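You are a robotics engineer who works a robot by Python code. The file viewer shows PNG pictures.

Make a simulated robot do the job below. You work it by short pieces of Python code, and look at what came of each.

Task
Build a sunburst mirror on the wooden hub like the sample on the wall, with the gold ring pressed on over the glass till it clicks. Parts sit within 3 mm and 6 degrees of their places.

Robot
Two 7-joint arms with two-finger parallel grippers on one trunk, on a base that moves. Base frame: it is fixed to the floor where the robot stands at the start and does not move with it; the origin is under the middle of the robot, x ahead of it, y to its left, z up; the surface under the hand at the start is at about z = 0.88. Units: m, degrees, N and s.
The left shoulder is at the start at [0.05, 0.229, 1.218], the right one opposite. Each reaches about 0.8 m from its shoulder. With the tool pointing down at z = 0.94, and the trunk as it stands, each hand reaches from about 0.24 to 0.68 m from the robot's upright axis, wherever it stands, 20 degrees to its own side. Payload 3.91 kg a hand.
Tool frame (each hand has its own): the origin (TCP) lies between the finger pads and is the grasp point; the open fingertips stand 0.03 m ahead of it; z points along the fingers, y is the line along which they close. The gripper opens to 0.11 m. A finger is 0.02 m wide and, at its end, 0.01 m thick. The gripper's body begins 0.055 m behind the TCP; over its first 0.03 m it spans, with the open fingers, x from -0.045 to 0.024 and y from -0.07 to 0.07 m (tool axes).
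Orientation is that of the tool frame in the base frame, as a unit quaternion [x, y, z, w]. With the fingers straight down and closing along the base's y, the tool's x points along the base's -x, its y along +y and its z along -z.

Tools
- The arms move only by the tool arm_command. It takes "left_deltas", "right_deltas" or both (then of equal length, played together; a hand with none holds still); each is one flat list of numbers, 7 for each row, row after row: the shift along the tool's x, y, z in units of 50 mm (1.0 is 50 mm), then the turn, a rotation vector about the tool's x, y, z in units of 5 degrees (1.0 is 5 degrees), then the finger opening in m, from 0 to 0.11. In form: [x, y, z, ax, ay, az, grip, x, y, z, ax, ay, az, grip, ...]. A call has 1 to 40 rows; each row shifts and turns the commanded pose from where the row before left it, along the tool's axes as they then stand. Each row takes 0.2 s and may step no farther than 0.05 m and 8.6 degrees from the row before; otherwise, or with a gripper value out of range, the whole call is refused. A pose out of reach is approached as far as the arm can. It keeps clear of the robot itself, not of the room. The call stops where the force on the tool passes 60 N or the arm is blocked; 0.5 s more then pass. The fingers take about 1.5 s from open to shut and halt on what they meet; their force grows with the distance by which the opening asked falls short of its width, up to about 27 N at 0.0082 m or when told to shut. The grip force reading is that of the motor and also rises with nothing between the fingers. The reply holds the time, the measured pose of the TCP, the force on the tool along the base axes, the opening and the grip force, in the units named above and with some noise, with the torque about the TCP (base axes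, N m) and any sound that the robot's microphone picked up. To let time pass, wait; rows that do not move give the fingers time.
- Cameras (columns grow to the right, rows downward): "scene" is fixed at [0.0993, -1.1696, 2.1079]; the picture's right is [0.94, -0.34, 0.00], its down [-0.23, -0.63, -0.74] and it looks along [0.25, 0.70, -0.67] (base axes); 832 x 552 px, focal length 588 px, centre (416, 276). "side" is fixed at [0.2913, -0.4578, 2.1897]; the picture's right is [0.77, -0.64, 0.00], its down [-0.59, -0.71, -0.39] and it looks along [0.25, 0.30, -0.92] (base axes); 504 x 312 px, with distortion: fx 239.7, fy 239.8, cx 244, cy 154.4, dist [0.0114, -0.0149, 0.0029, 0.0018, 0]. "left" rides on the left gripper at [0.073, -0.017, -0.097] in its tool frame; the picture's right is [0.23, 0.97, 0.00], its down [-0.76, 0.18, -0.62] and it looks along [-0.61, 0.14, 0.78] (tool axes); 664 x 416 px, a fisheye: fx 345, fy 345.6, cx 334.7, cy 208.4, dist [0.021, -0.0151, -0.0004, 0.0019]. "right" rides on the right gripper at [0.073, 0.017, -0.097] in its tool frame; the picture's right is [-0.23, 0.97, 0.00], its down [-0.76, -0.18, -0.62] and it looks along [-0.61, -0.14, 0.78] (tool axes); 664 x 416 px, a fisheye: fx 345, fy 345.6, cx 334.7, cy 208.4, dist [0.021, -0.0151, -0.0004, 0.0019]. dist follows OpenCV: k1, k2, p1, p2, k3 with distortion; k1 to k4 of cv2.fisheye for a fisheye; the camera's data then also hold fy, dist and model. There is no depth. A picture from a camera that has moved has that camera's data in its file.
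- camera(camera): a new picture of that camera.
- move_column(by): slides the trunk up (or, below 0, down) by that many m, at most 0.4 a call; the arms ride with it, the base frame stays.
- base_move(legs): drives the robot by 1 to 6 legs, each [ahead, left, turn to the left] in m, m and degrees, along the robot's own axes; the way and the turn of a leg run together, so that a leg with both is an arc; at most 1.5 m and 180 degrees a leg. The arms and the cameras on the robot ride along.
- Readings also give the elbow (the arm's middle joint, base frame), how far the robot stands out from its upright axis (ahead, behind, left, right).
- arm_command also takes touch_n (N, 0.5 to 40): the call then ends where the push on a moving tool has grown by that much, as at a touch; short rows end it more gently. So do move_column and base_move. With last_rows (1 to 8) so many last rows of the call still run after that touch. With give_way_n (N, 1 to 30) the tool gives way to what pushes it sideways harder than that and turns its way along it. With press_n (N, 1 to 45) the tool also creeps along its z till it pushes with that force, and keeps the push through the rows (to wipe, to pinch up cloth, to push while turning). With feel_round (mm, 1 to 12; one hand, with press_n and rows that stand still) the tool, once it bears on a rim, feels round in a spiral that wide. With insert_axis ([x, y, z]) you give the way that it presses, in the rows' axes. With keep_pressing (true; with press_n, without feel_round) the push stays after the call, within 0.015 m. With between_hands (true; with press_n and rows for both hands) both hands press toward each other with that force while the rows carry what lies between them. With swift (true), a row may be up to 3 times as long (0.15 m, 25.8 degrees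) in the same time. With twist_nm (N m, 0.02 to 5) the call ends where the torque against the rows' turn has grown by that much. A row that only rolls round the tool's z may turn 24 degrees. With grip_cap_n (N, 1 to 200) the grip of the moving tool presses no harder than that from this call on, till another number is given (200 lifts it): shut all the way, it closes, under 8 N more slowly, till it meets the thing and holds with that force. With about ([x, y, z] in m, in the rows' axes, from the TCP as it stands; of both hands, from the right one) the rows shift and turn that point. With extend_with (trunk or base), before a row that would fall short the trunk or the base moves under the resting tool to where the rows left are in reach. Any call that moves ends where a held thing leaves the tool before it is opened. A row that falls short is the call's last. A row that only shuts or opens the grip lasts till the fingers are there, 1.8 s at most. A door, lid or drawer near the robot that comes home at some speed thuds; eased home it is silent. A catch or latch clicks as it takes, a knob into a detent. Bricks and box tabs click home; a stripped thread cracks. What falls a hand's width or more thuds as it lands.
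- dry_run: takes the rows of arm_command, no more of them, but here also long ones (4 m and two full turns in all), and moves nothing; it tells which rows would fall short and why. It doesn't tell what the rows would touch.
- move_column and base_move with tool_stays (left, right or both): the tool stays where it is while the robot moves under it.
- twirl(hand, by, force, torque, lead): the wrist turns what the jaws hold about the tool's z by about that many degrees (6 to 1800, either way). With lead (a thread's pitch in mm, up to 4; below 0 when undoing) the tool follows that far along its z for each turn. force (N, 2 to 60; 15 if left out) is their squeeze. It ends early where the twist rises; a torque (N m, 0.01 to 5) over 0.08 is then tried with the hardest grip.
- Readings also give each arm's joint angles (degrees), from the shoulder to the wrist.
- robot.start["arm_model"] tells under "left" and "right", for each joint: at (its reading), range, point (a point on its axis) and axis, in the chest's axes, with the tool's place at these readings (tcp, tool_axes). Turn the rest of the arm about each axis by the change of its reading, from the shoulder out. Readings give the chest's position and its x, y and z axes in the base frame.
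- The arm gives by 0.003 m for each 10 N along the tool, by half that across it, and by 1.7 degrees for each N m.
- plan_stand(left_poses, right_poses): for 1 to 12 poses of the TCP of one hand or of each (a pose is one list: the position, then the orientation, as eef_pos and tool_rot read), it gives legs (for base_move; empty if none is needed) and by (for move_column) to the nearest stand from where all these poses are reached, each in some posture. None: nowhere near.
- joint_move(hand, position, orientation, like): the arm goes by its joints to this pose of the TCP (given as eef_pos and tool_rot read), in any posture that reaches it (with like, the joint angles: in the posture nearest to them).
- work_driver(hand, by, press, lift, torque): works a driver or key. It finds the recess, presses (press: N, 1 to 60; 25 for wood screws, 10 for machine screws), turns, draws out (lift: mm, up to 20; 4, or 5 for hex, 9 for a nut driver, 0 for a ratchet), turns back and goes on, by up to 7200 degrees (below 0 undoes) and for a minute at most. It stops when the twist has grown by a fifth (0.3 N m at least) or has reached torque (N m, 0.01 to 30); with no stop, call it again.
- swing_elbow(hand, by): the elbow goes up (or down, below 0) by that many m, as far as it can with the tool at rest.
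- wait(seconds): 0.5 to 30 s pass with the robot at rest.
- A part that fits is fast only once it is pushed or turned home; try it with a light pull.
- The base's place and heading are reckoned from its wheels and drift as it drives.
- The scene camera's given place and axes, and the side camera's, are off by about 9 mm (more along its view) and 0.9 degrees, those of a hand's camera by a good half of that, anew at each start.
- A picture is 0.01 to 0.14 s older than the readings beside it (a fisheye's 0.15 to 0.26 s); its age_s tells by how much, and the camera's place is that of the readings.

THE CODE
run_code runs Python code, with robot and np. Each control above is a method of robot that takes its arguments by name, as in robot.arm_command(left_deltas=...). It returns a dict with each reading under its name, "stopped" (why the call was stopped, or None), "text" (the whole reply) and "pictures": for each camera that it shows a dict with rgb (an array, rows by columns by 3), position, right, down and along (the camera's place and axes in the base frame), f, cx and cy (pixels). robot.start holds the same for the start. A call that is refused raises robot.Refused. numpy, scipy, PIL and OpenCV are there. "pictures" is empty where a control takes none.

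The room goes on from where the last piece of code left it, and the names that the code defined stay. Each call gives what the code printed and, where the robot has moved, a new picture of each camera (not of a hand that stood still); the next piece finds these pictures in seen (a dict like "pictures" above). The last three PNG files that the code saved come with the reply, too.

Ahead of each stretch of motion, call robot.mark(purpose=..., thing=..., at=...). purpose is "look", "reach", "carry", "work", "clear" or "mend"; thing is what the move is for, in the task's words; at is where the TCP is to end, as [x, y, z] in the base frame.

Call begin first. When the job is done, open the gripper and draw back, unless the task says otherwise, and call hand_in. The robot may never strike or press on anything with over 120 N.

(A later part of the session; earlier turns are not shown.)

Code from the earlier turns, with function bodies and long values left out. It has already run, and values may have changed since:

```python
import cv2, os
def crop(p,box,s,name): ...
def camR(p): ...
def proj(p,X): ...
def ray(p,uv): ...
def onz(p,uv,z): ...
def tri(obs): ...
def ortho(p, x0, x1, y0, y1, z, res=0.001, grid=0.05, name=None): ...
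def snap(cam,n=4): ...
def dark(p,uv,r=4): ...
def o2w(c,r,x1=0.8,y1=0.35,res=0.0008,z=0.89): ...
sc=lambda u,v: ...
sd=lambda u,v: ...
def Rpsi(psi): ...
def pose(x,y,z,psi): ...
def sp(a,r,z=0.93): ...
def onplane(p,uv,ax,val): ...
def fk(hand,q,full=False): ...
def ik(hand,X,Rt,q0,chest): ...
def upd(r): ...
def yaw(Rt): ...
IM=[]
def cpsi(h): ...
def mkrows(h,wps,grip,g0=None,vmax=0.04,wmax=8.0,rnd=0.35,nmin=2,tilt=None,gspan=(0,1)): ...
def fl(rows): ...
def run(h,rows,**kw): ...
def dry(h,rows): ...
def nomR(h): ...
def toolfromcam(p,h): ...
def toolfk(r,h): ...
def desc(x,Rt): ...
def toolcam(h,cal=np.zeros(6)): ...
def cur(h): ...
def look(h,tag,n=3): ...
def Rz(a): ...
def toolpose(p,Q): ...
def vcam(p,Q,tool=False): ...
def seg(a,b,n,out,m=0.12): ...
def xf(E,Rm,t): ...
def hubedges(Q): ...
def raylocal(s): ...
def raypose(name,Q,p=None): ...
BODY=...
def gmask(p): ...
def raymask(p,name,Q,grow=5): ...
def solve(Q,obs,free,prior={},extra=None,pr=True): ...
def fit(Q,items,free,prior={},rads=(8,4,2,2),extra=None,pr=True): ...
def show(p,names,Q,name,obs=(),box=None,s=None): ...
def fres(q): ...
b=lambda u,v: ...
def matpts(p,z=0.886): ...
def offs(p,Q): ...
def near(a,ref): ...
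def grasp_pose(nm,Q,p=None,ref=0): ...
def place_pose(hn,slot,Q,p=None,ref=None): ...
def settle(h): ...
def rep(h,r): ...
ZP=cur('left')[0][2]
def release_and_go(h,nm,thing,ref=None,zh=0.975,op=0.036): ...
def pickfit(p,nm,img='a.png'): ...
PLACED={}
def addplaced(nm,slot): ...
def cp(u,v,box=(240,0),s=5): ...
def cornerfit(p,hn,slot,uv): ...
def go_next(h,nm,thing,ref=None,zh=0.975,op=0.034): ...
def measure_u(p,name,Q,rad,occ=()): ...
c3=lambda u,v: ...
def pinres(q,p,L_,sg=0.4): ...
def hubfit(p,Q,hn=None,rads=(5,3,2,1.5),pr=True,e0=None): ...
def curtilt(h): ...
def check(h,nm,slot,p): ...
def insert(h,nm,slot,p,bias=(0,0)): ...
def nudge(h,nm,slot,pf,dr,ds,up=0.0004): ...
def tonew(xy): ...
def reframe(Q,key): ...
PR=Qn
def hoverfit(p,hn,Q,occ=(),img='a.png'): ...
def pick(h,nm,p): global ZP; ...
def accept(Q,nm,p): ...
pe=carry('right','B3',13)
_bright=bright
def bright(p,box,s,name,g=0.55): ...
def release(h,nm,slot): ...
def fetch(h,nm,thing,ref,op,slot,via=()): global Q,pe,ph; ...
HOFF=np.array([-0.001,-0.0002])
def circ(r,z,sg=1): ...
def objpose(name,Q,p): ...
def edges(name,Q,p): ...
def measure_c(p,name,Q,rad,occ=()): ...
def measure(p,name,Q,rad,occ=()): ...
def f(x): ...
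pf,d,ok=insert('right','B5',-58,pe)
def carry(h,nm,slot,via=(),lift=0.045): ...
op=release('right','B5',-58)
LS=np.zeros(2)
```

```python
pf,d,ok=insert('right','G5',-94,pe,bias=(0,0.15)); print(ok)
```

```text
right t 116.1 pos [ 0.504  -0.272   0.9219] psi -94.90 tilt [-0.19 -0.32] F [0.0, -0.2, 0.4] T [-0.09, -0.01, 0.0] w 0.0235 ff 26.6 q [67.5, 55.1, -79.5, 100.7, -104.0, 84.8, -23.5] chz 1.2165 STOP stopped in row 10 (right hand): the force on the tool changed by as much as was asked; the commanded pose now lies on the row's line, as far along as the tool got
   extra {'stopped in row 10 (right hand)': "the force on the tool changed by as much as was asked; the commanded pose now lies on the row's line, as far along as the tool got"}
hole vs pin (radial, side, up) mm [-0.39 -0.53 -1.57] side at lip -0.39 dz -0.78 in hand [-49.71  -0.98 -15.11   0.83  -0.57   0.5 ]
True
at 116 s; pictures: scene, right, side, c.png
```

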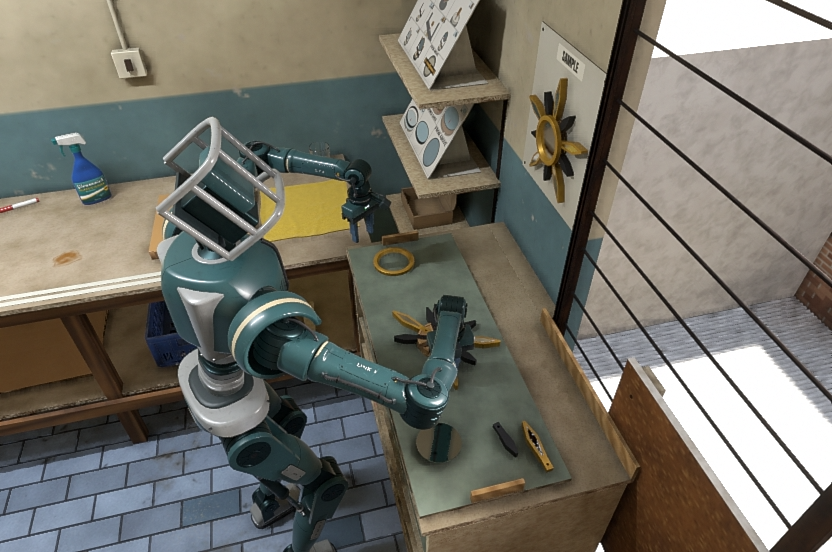

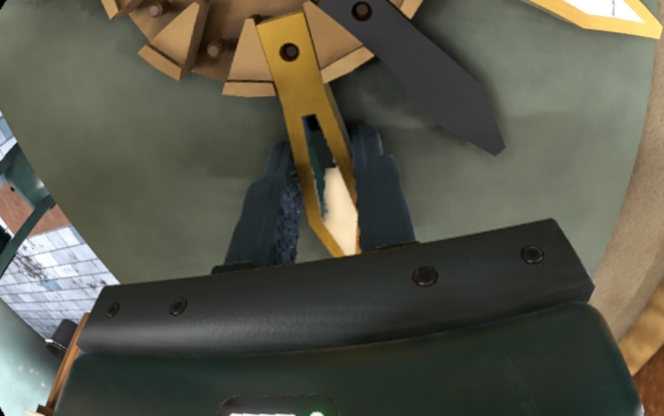

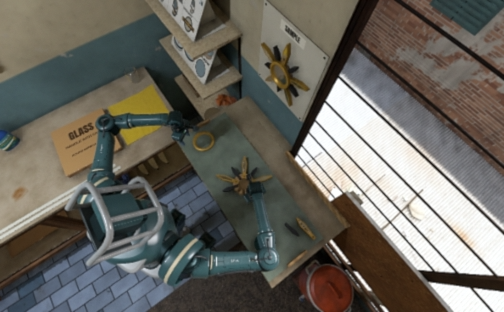

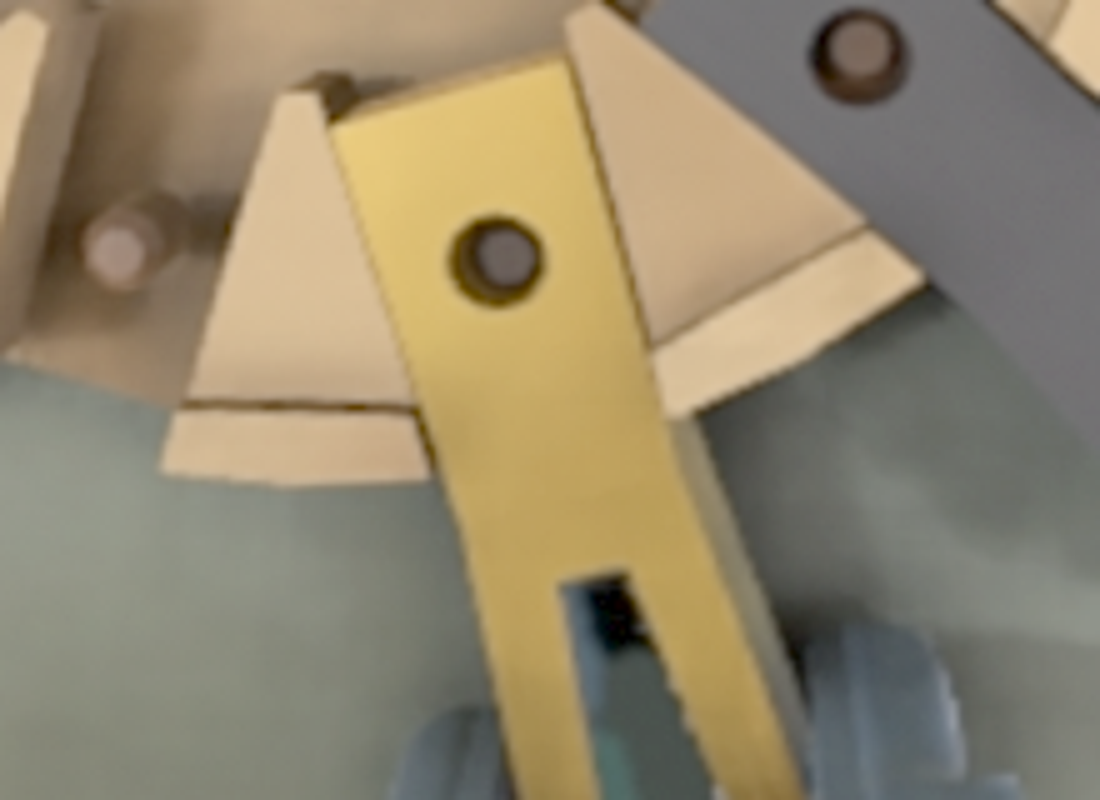

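```python
op=release('right','G5',-94); fetch('right','B4','last black ray',-82,op,-130)
```

```text
right t 116.9 pos [ 0.5049 -0.2723  0.9226] psi -95.03 tilt [0.08 0.27] F [-0.3, 0.13, 0.31] T [-0.01, -0.01, 0.01] w 0.0356 ff 0.1 q [67.4, 55.5, -79.3, 100.9, -103.9, 84.2, -23.6] chz 1.2165  
dry 10 every row is in reach
right t 119.2 pos [ 0.5538 -0.5218  0.9759] psi -81.74 tilt [-0.28 -0.22] F [0.7, 0.0, -0.1] T [-0.01, -0.01, 0.01] w 0.0499 ff 0.0 q [68.2, 77.6, -72.5, 81.8, -94.1, 85.9, -78.1] chz 1.2166  
  B4 [ 547.54 -485.4   -81.85] +- [0.09 0.2  0.13]
  e49 [0.   0.   0.56 0.   0.   0.  ] +- [0.44]
  res [(49, 'B4', 95, 0.11)] cost 3.5
was [ 547.9834 -485.2873  -81.8489]
right t 121.8 pos [ 0.5531 -0.5212  0.9234] psi -81.79 tilt [ 0.23 -0.05] F [0.07, -0.24, 0.21] T [-0.01, 0.0, -0.01] w 0.0204 ff 26.6 q [62.6, 76.1, -74.6, 79.9, -94.5, 77.6, -78.3] chz 1.2165  
  hB4 [-37.06  -0.12 -15.43   0.04  -0.13   0.11] +- [0.18 0.1  0.49 0.17 0.31 0.36]
  res [(50, 'hB4', 70, 0.15)] cost 1.9
dry 15 every row is in reach
right t 125.3 pos [ 0.4586 -0.2408  0.9429] psi -130.06 tilt [0.16 0.13] F [0.1, -1.3, -1.0] T [0.04, -0.01, 0.01] w 0.0204 ff 27.3 q [67.7, 54.4, -78.2, 111.3, -104.4, 88.4, 22.3] chz 1.216  
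right t 125.8 pos [ 0.4582 -0.2405  0.943 ] psi -130.06 tilt [0.17 0.16] F [-0.21, -0.11, -0.23] T [-0.05, -0.01, 0.02] w 0.0204 ff 27.8 q [67.7, 54.4, -78.2, 111.4, -104.4, 88.4, 22.4] chz 1.216  
  hB4 [-37.09  -0.11 -15.41   0.03  -0.17   0.17] +- [0.1  0.07 0.26 0.15 0.24 0.28]
  res [(51, 'hB4', 76, 0.16)] cost 2.3
  e51 [ 1.58 -0.46 -0.02 -0.02 -0.    0.05] +- [0.21 0.09 0.19 0.05 0.05 0.14]
  B1 [ 471.79 -160.7   158.82] +- [0.14 0.12 0.21]
  G5 [ 509.72 -222.11  -94.21] +- [0.17 0.15 0.16]
  res [(51, 'hub', 48, 0.22), (51, 'B1', 88, 0.09), (51, 'G5', 73, 0.23)] cost 16.3
aimed 0.45911567160493727 -0.24054102191376295 target [   0.4586   -0.2397 -130.4023] corr mm [0.3125 0.8346] -0.3408638385344318
at 126 s; pictures: scene, right, side, c.png, b.png, a.png
```

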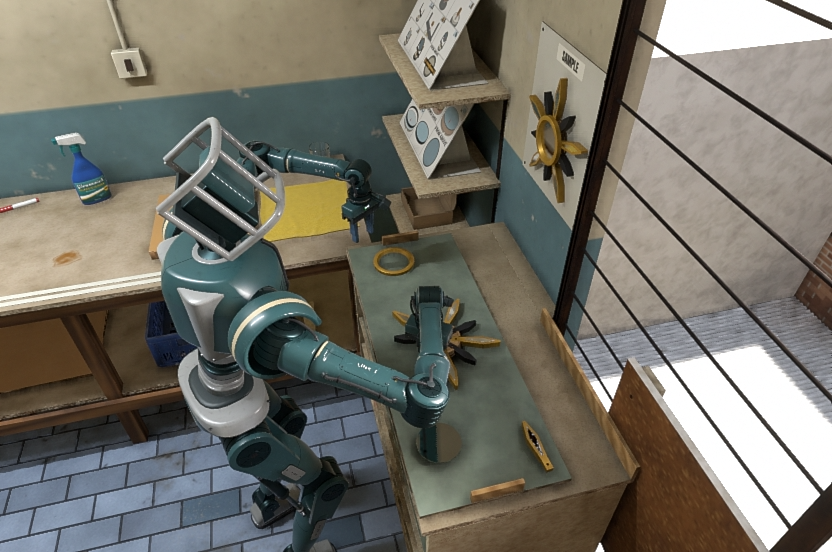

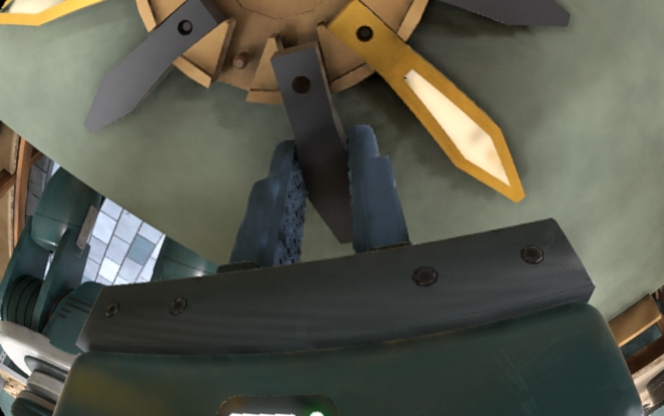

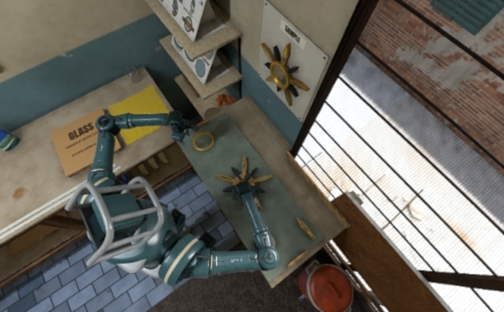

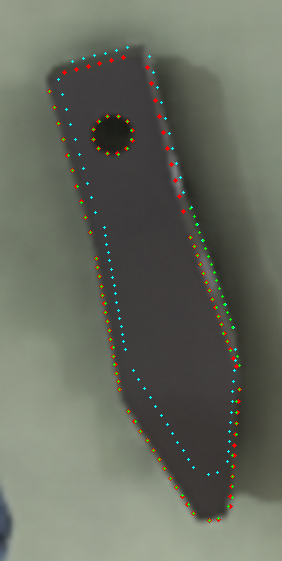

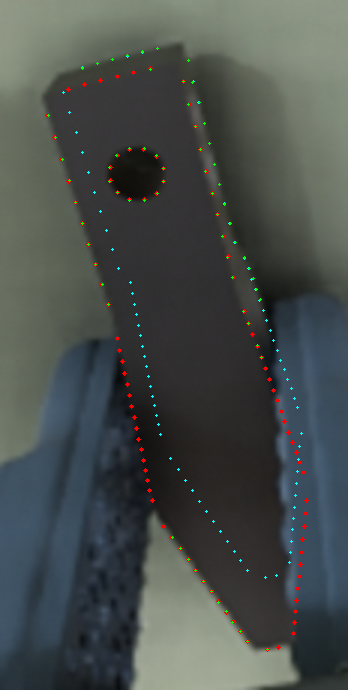

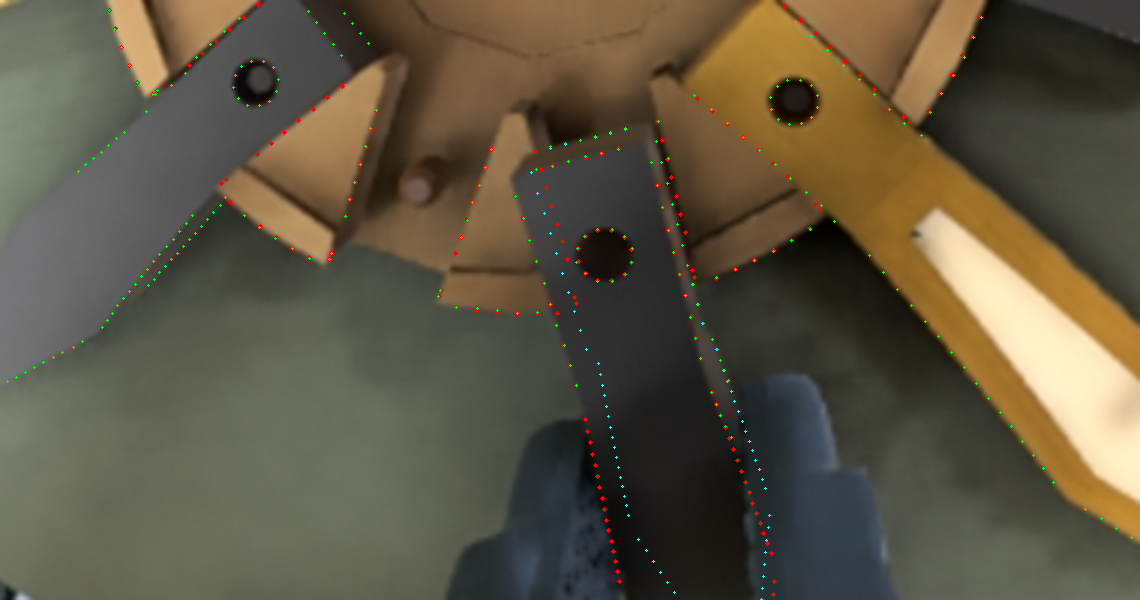

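```python
pf,d,ok=insert('right','B4',-130,pe,bias=(0,0.15)); print(ok)
```

```text
right t 128.5 pos [ 0.4599 -0.2405  0.9234] psi -130.65 tilt [0.21 0.1 ] F [0.7, 0.9, 0.6] T [0.01, 0.02, 0.01] w 0.0204 ff 26.8 q [65.7, 53.8, -79.1, 109.9, -106.5, 86.3, 22.4] chz 1.2159 STOP stopped in row 10 (right hand): the force on the tool changed by as much as was asked; the commanded pose now lies on the row's line, as far along as the tool got
   extra {'stopped in row 10 (right hand)': "the force on the tool changed by as much as was asked; the commanded pose now lies on the row's line, as far along as the tool got"}
hole vs pin (radial, side, up) mm [-0.61  0.29 -0.11] side at lip 0.25 dz -0.08 in hand [-37.13  -0.18 -15.14   0.14  -0.04  -0.05]
True
at 129 s; pictures: scene, right, side, c.png
```

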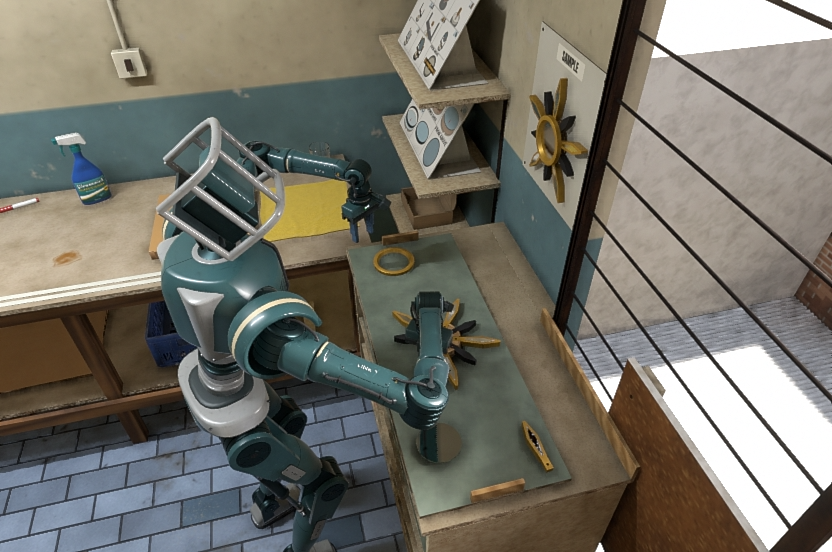

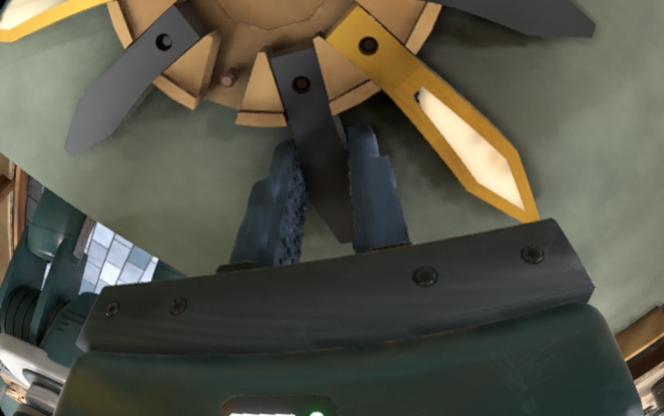

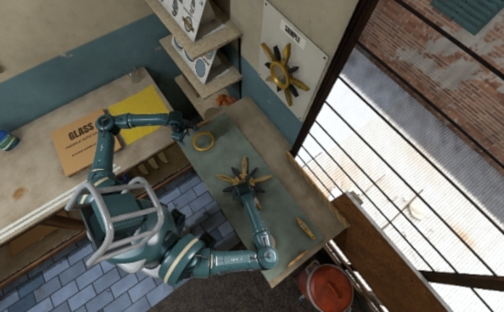

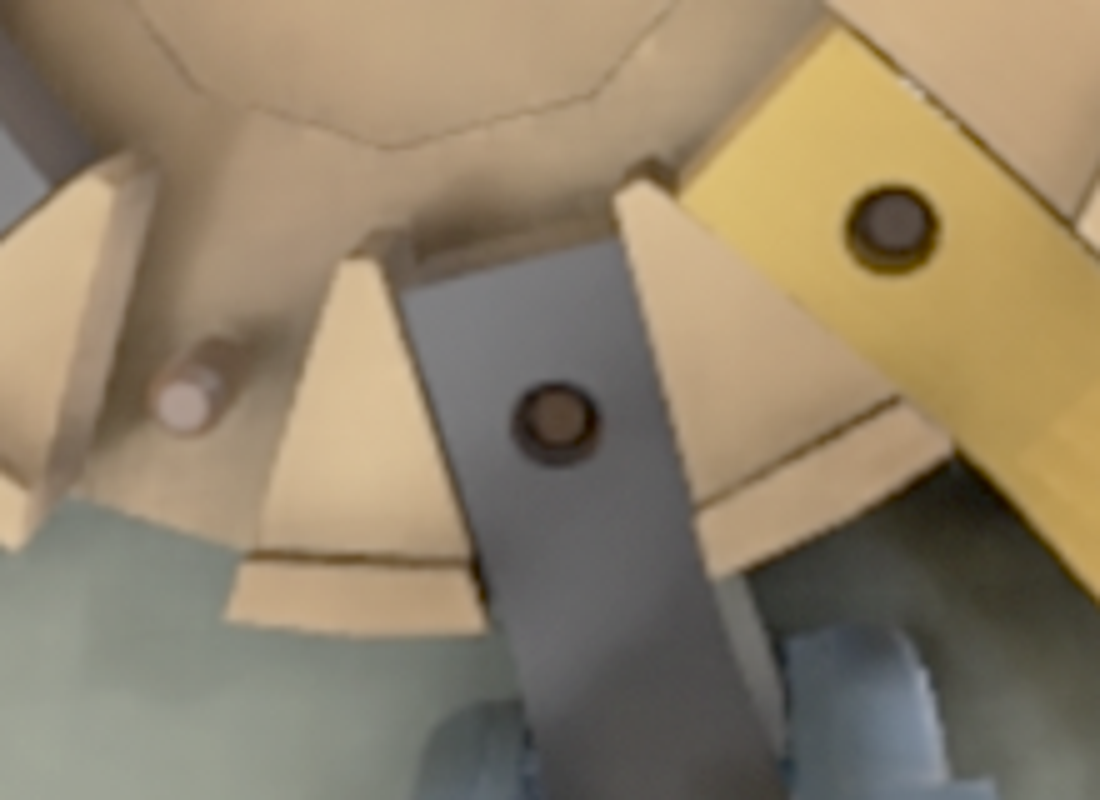

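```python
HOFF=np.array([-0.0015,0.0003])
op=release('right','B4',-130); fetch('right','G4','last gold ray',-270,op,-166)
```

```text
right t 129.1 pos [ 0.4595 -0.2404  0.9234] psi -130.66 tilt [0.11 0.13] F [0.02, 0.22, -0.16] T [0.0, 0.03, 0.01] w 0.0325 ff 0.0 q [65.7, 53.8, -79.1, 109.9, -106.4, 86.3, 22.4] chz 1.216  
dry 20 every row is in reach
right t 133.5 pos [ 0.6114 -0.5603  0.9751] psi -269.97 tilt [-0.35 -0.07] F [-0.5, -0.2, 0.2] T [-0.02, -0.01, -0.04] w 0.0507 ff 0.0 q [69.4, 66.6, -67.6, 57.1, -98.6, 88.8, 95.5] chz 1.2184  
  G4 [ 612.32 -608.29   90.18] +- [0.1  0.18 0.08]
  e53 [ 0.    0.   -0.18  0.    0.    0.  ] +- [0.39]
  res [(53, 'G4', 96, 0.17)] cost 4.9
was [ 610.9659 -609.9464   90.0484]
right t 136.1 pos [ 0.6119 -0.5582  0.923 ] psi -269.81 tilt [0.24 0.23] F [0.09, 0.22, 0.1] T [0.03, 0.0, 0.0] w 0.0237 ff 27.0 q [63.6, 64.7, -68.2, 54.5, -97.4, 81.5, 94.5] chz 1.2184  
  hG4 [-49.98  -0.04 -14.44  -0.07   0.16   0.08] +- [0.15 0.1  0.54 0.17 0.34 0.38]
  res [(54, 'hG4', 65, 0.2)] cost 2.2
dry 19 every row is in reach
right t 140.4 pos [ 0.4185 -0.2     0.942 ] psi -166.47 tilt [-0.27 -0.04] F [0.5, 0.0, -0.8] T [0.02, 0.01, 0.0] w 0.0237 ff 27.5 q [66.3, 48.6, -78.3, 116.3, -106.4, 91.2, 68.9] chz 1.2165  
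right t 140.9 pos [ 0.4186 -0.2     0.942 ] psi -166.47 tilt [-0.27 -0.04] F [-0.13, 0.07, -0.1] T [0.01, 0.02, 0.01] w 0.0237 ff 26.7 q [66.3, 48.6, -78.3, 116.3, -106.4, 91.2, 68.9] chz 1.2165  
  hG4 [-49.93  -0.04 -14.43  -0.03   0.15   0.11] +- [0.12 0.09 0.28 0.16 0.27 0.3 ]
  res [(55, 'hG4', 62, 0.28)] cost 4.1
  e55 [ 1.43  0.97 -0.22  0.01  0.   -0.41] +- [0.13 0.21 0.2  0.05 0.05 0.18]
  G1 [ 489.78 -139.26  122.29] +- [0.18 0.19 0.2 ]
  B1 [ 471.61 -160.25  158.25] +- [0.14 0.13 0.22]
  B4 [ 484.38 -211.76 -130.79] +- [0.17 0.16 0.23]
  res [(55, 'hub', 24, 0.22), (55, 'G1', 95, 0.19), (55, 'B1', 123, 0.17), (55, 'B4', 69, 0.19)] cost 23.5
aimed 0.4193205319788744 -0.1998728860722435 target [   0.4195   -0.2009 -165.8788] corr mm [ 0.8281 -0.8174] 0.5868319520826901
at 141 s; pictures: scene, right, side, c.png, b.png, a.png
```

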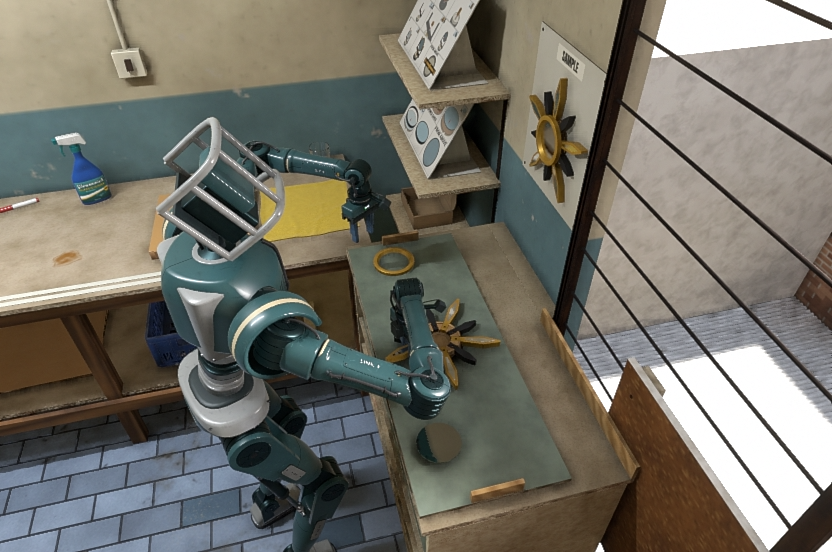

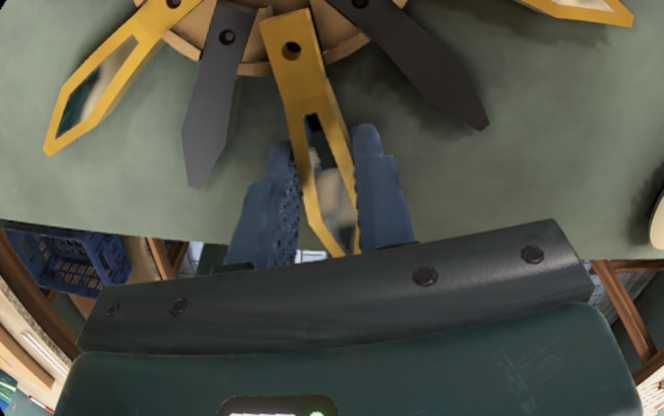

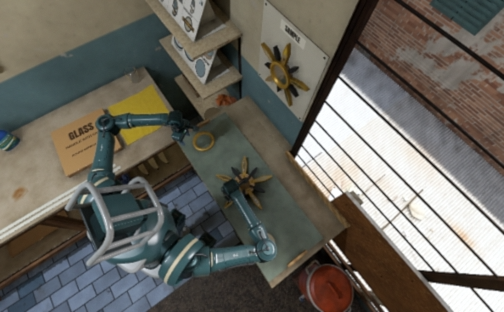

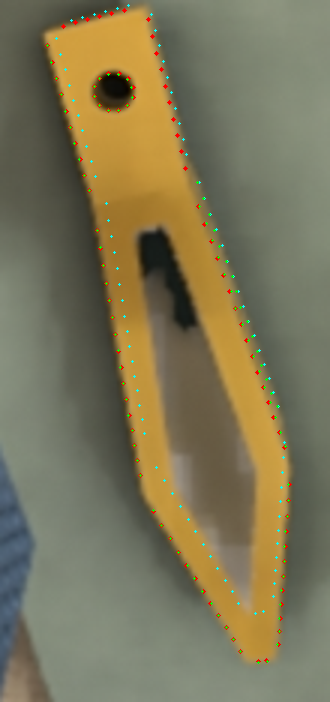

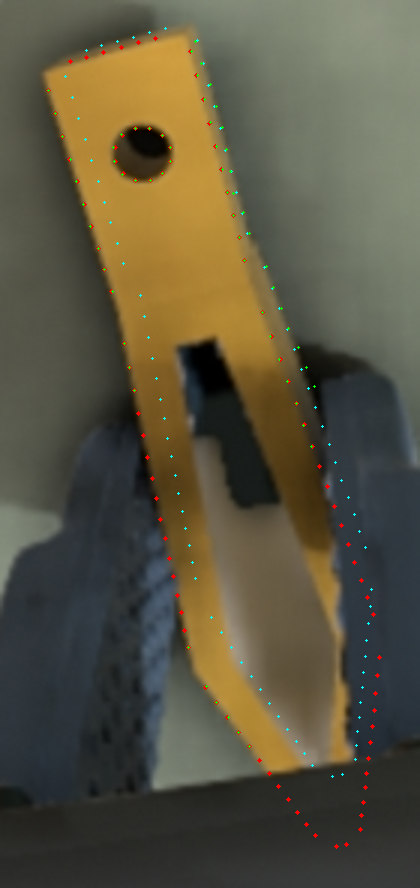

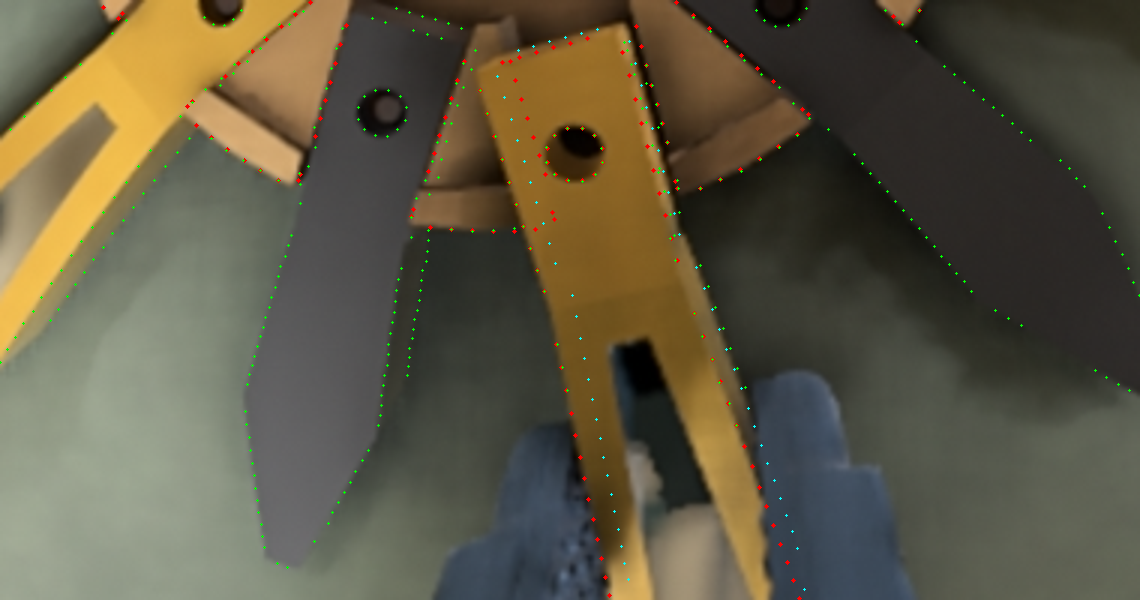

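```python
q,ob=fit(PR,[(pe,'hub',('hG4',)+tuple(PLACED))],['e55'],{'e55':(np.zeros(6),np.array([2,2,.5,.05,.05,.4]))},(2,2),lambda q:pinres(q,pe,[(157,cp(386,109,(100,0),3))]))
print(place_pose('hG4',-166,q,pe),place_pose('hG4',-166,PR,pe))
PR['e55']=0.5*(PR['e55']+q['e55'])
pf,d,ok=insert('right','G4',-166,pe); print(ok)
```

```text
e55 [ 1.63  0.19 -0.4  -0.    0.    0.1 ] +- [0.21 0.34 0.41 0.05 0.05 0.23]
  res [(55, 'hub', 19, 0.14)] cost 3.0
(np.float64(0.41925619169203066), np.float64(-0.2000765037634219), np.float64(-166.3830108906468)) (np.float64(0.4194582678963512), np.float64(-0.2008520125371245), np.float64(-165.87876504229197))
right t 143.4 pos [ 0.4206 -0.2003  0.9271] psi -166.03 tilt [-0.21  0.06] F [0.1, -0.1, -0.3] T [-0.02, -0.03, -0.03] w 0.0236 ff 27.0 q [64.8, 48.4, -79.1, 115.1, -108.2, 89.5, 67.7] chz 1.2164 STOP stopped in row 10 (right hand): the force on the tool changed by as much as was asked; the commanded pose now lies on the row's line, as far along as the tool got
   extra {'stopped in row 10 (right hand)': "the force on the tool changed by as much as was asked; the commanded pose now lies on the row's line, as far along as the tool got"}
hole vs pin (radial, side, up) mm [-0.44 -0.02  5.67] side at lip 0.02 dz 4.1 in hand [-49.4   -0.02 -12.26  -0.19   2.08   0.43]
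False
at 143 s; pictures: scene, right, side, c.png
```

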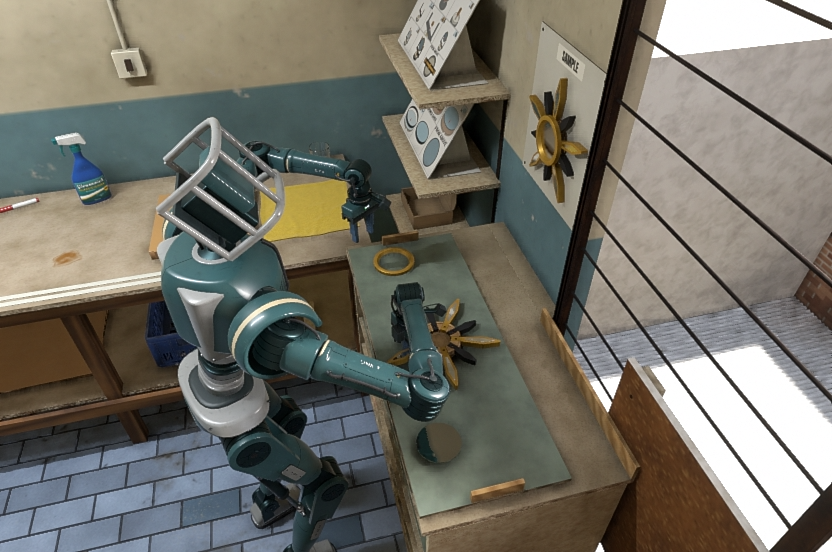

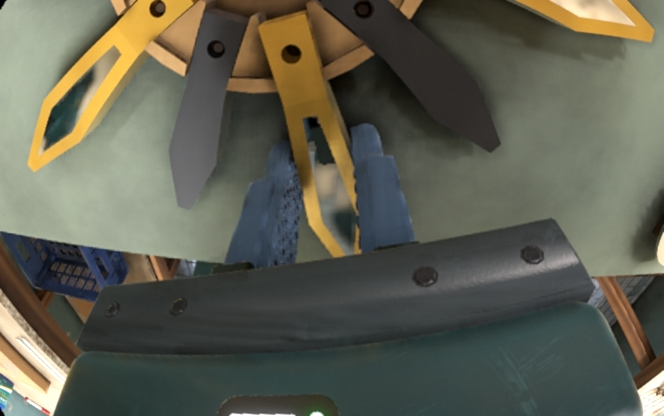

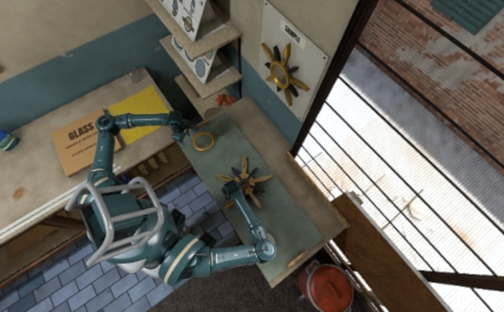

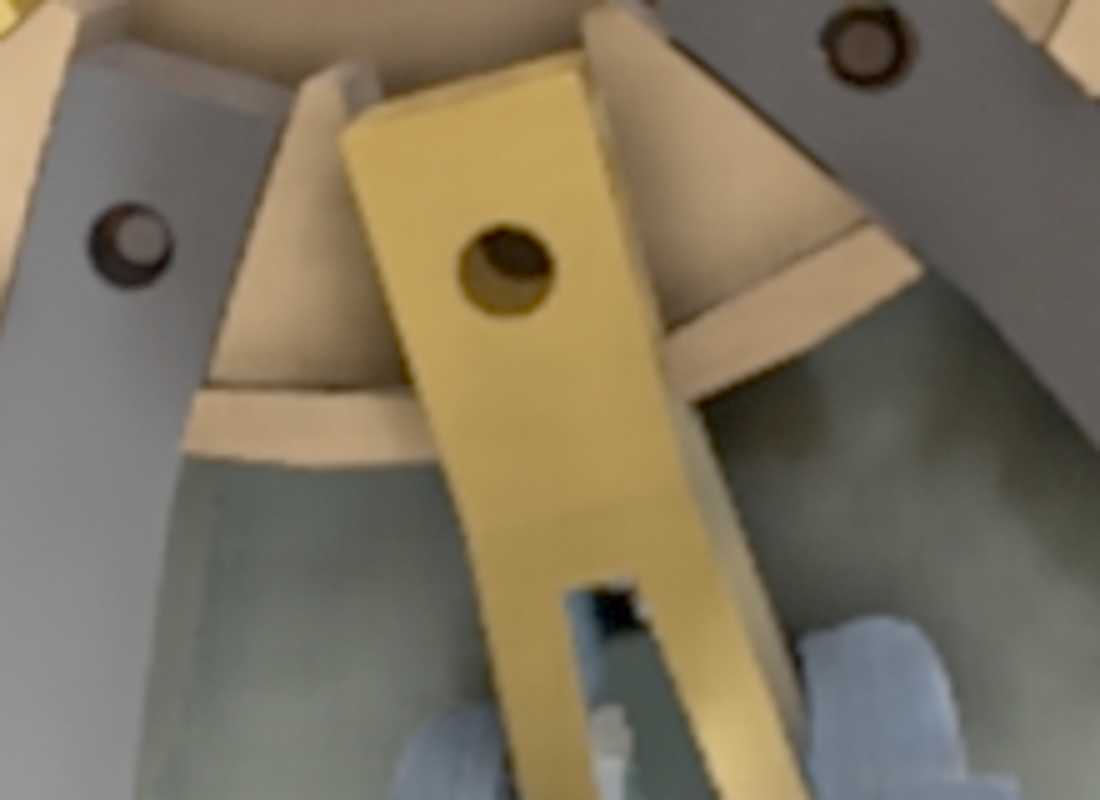

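```python
pf,d,ok=nudge('right','G4',-166,pf,1.0,0.0,up=0.0003); print(ok)
```

```text
right t 145.3 pos [ 0.4192 -0.1997  0.9229] psi -165.87 tilt [-0.39  0.02] F [-0.9, -1.2, 1.3] T [-0.01, 0.1, 0.03] w 0.0233 ff 26.9 q [64.3, 48.2, -79.3, 114.9, -108.6, 89.2, 67.6] chz 1.2164 STOP stopped in row 6 (right hand): the force on the tool changed by as much as was asked; the commanded pose now lies on the row's line, as far along as the tool got
   extra {'stopped in row 6 (right hand)': "the force on the tool changed by as much as was asked; the commanded pose now lies on the row's line, as far along as the tool got"}
hole vs pin (radial, side, up) mm [ 0.24 -0.56  0.01] side at lip -0.45 dz -0.11 in hand [-49.48  -0.19 -13.61  -0.05   0.85   0.45]
True
at 145 s; pictures: scene, right, side, c.png
```

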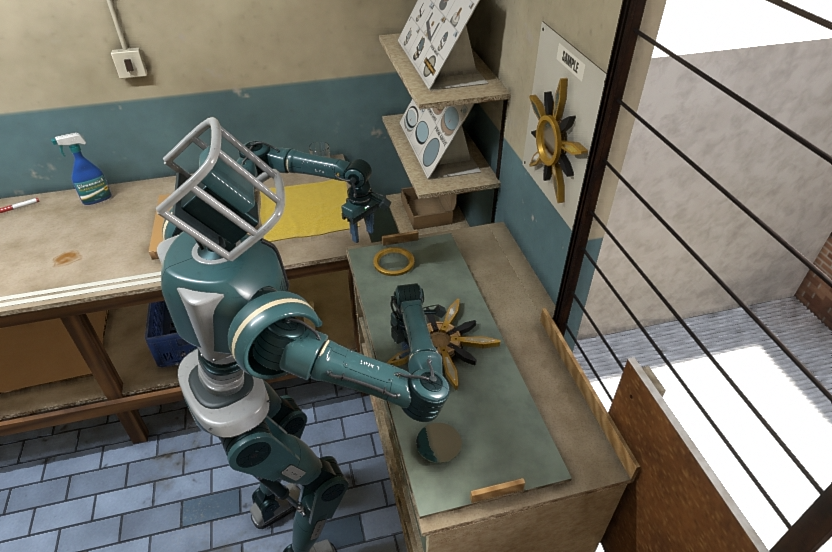

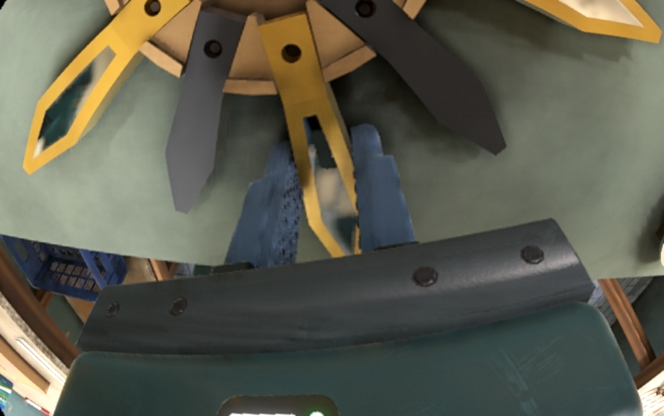

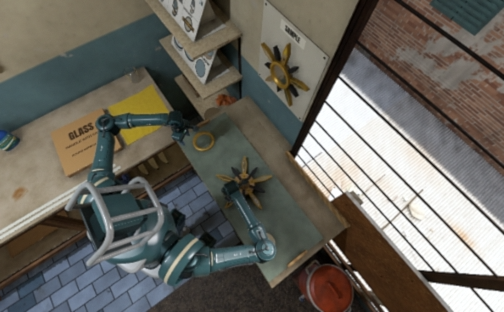

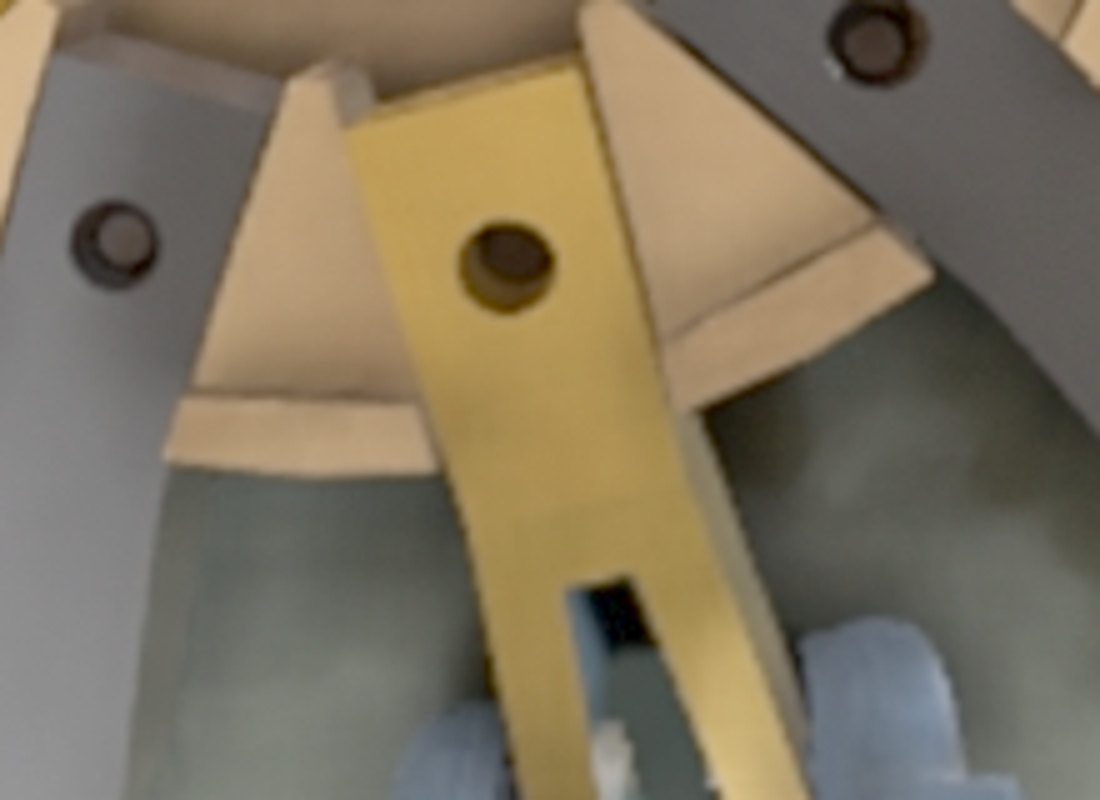

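```python
op=release('right','G4',-166); pr=look('right','released'); bright(pr,(240,0,460,160),5,'c.png')
p0=cur('right')[0]; ps=cpsi('right'); g=PR['glass'][:3]/1000
robot.mark(purpose='reach',thing='mirror glass',at=[float(g[0]),float(g[1]),0.938])
rows=mkrows('right',[(p0[0],p0[1],0.97,ps),(g[0],g[1],0.972,-166.3),(g[0],g[1],0.956,-166.3)],0.11,g0=op,gspan=(0.17,0.6),vmax=0.035)
d=dry('right',rows); assert 'every row is in reach' in d['text']
run('right',rows); rep('right',settle('right'))
pg=look('right','glassh',5); e='e%d'%pg['id']; Q=dict(PR); Q[e]=np.zeros(6)
Q,ob=fit(Q,[(pg,'glass')],[e],{e:(np.zeros(6),np.array([2,2,2,.05,.05,.05]))},(7,4,2,1.5)); show(pg,['glass'],Q,'a.png',ob,s=3);
```

```text
right t 145.9 pos [ 0.4196 -0.2     0.9232] psi -165.95 tilt [-0.16 -0.13] F [-0.25, -0.03, 0.37] T [-0.02, 0.0, -0.02] w 0.0364 ff 0.1 q [64.4, 48.2, -79.4, 115.0, -108.8, 89.3, 67.8] chz 1.2165  
dry 12 every row is in reach
right t 148.8 pos [ 0.3984 -0.4804  0.9562] psi -166.55 tilt [0.15 0.2 ] F [-0.2, 0.7, -0.4] T [0.01, -0.01, 0.02] w 0.1099 ff 0.1 q [57.2, 100.4, -75.4, 121.6, -94.5, 71.7, 25.7] chz 1.2165  
right t 149.3 pos [ 0.3986 -0.4807  0.9562] psi -166.51 tilt [0.21 0.13] F [-0.03, -0.15, 0.11] T [0.0, 0.03, 0.03] w 0.1099 ff 0.2 q [57.2, 100.4, -75.4, 121.6, -94.6, 71.7, 25.7] chz 1.2165  
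  e59 [ 0.63  0.31  0.05  0.    0.   -0.  ] +- [0.1  0.11 0.24 0.05 0.05 0.05]
  res [(59, 'glass', 47, 0.24)] cost 3.7
at 149 s; pictures: scene, right, side, c.png, a.png
```

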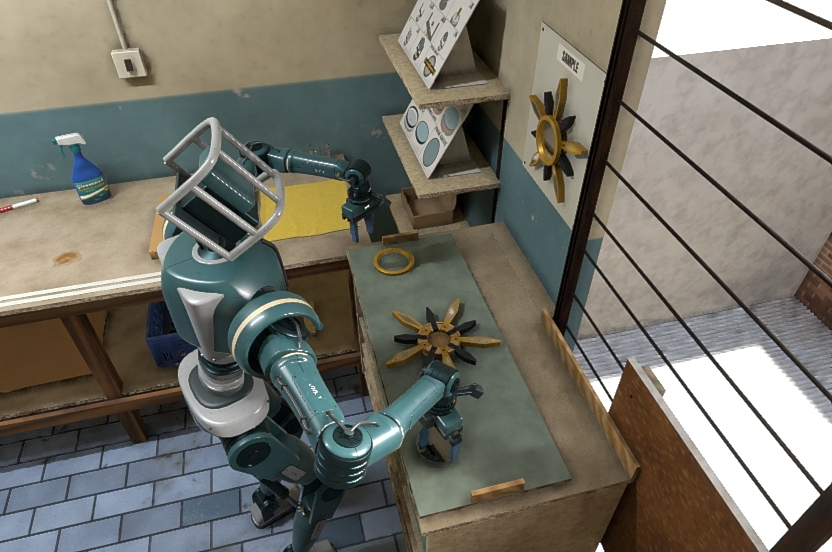

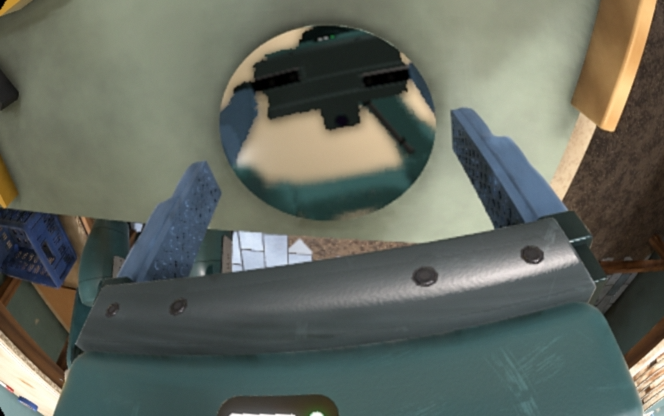

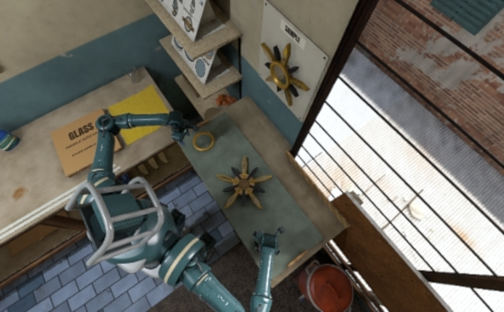

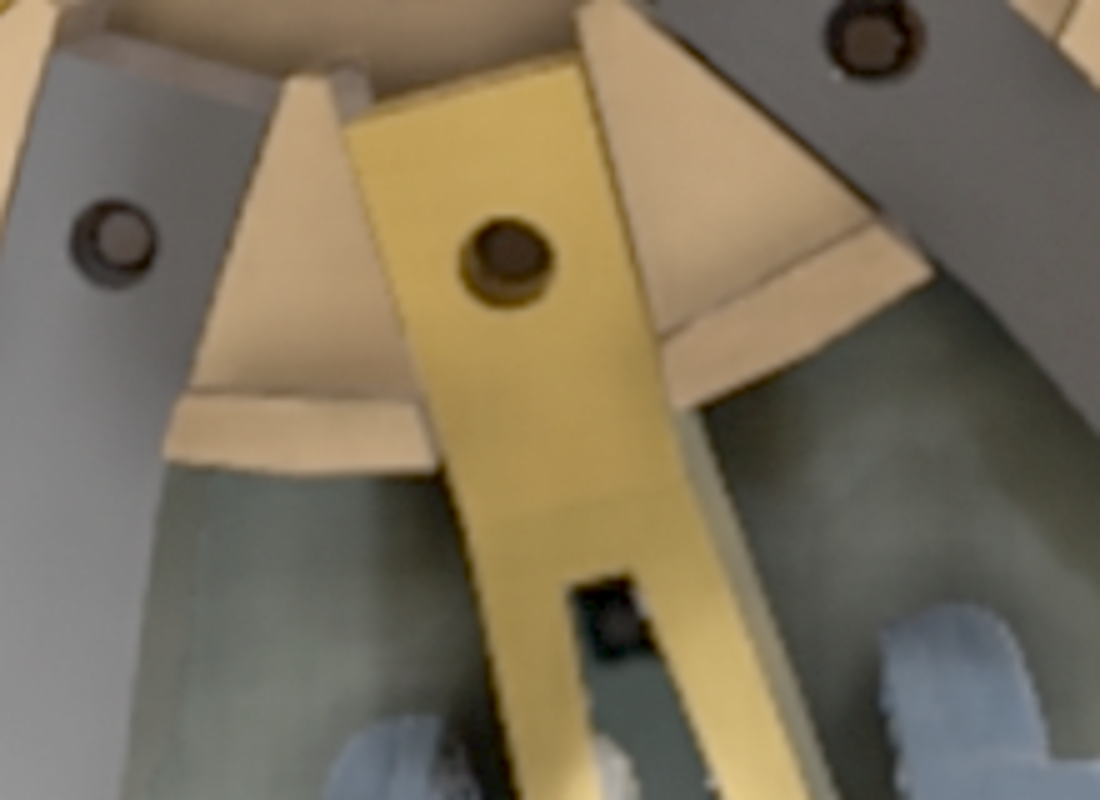

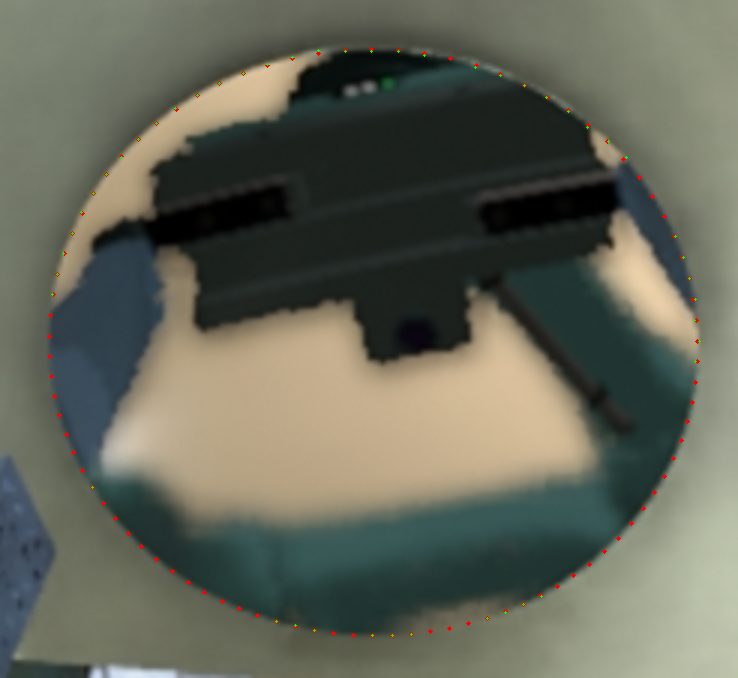

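```python
def geomask(p):
    m=np.zeros(p['rgb'].shape[:2],np.uint8); cv2.fillPoly(m,[np.array(BODY[p['hand']],np.int32)],1); v=vcam(p,PR,True)
    for s in (1,-1):
        for zs,th in (((-.055,0.008),0.02),((0.008,0.03),0.011)):
            pts=[[x,s*(p['w']/2+y),z] for x in (-.01,.01) for y in (0.0005,th) for z in zs]
            cv2.fillConvexPoly(m,cv2.convexHull(proj(v,pts).round().astype(np.int32)),1)
    p['mask']=cv2.dilate(m,np.ones((5,5),np.uint8))>0
geomask(pg); Q,ob=fit(Q,[(pg,'glass')],[e],{e:(np.zeros(6),np.array([2,2,2,.05,.05,.05]))},(2,1.5)); PR[e]=Q[e]
for i,uvs in ((36,[(260,549),(360,555),(470,563),(730,503),(900,422)]),(44,[(260,563),(360,567),(465,572),(720,512),(890,415)]),(52,[(255,556),(360,560),(460,566),(710,510),(890,405)])):
    X=onz(vcam(IM[i],PR),[cp(u,v,(190,0),5) for u,v in uvs],(PR['hub'][2]+2.86)/1000)*1000-PR['hub'][:3]; print(IM[i]['tag'],np.hypot(X[:,0],X[:,1]).round(2))
o,oa=offs(pg,PR); T=PR['glass'][:3]/1000-o; T[2]+=0.030-0.0042; print(T)
r=run('right',np.vstack([mkrows('right',[(T[0],T[1],T[2]+0.008,-166.3),(*T,-166.3)],0.11,vmax=0.005),[[0]*6+[0.11]]*2]),touch_n=3)
pq=look('right','glasspre',5); geomask(pq); Q=dict(PR); Q['hglass']=np.array([0,0,-25.8,0,0.])
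Q,ob=fit(Q,[(pq,'hglass')],['hglass'],{'hglass':(Q['hglass'].copy(),np.array([3,3,3,.2,.2]))},(6,3,2,1.5)); show(pq,['hglass'],Q,'a.png',ob,s=3);
```

```text
e59 [0.6  0.36 0.02 0.   0.01 0.  ] +- [0.09 0.08 0.14 0.05 0.05 0.05]
  res [(59, 'glass', 87, 0.15)] cost 4.4
B3in [53.03 52.5  53.09 52.81 53.2 ]
B5in [53.   52.49 53.05 53.14 52.91]
B4in [52.68 52.2  52.89 53.22 52.92]
[ 0.3996 -0.4801  0.9374]
right t 151.0 pos [ 0.4    -0.4792  0.9371] psi -165.97 tilt [ 0.05 -0.34] F [-0.15, 0.13, -0.19] T [0.0, 0.02, 0.03] w 0.1099 ff 0.1 q [55.4, 98.5, -76.9, 120.5, -97.1, 69.5, 26.4] chz 1.2165  
  hglass [  0.2    0.42 -25.21   0.05  -0.08] +- [0.08 0.08 0.16 0.16 0.15]
  res [(60, 'hglass', 83, 0.2)] cost 5.7
at 151 s; pictures: scene, right, side, a.png
```

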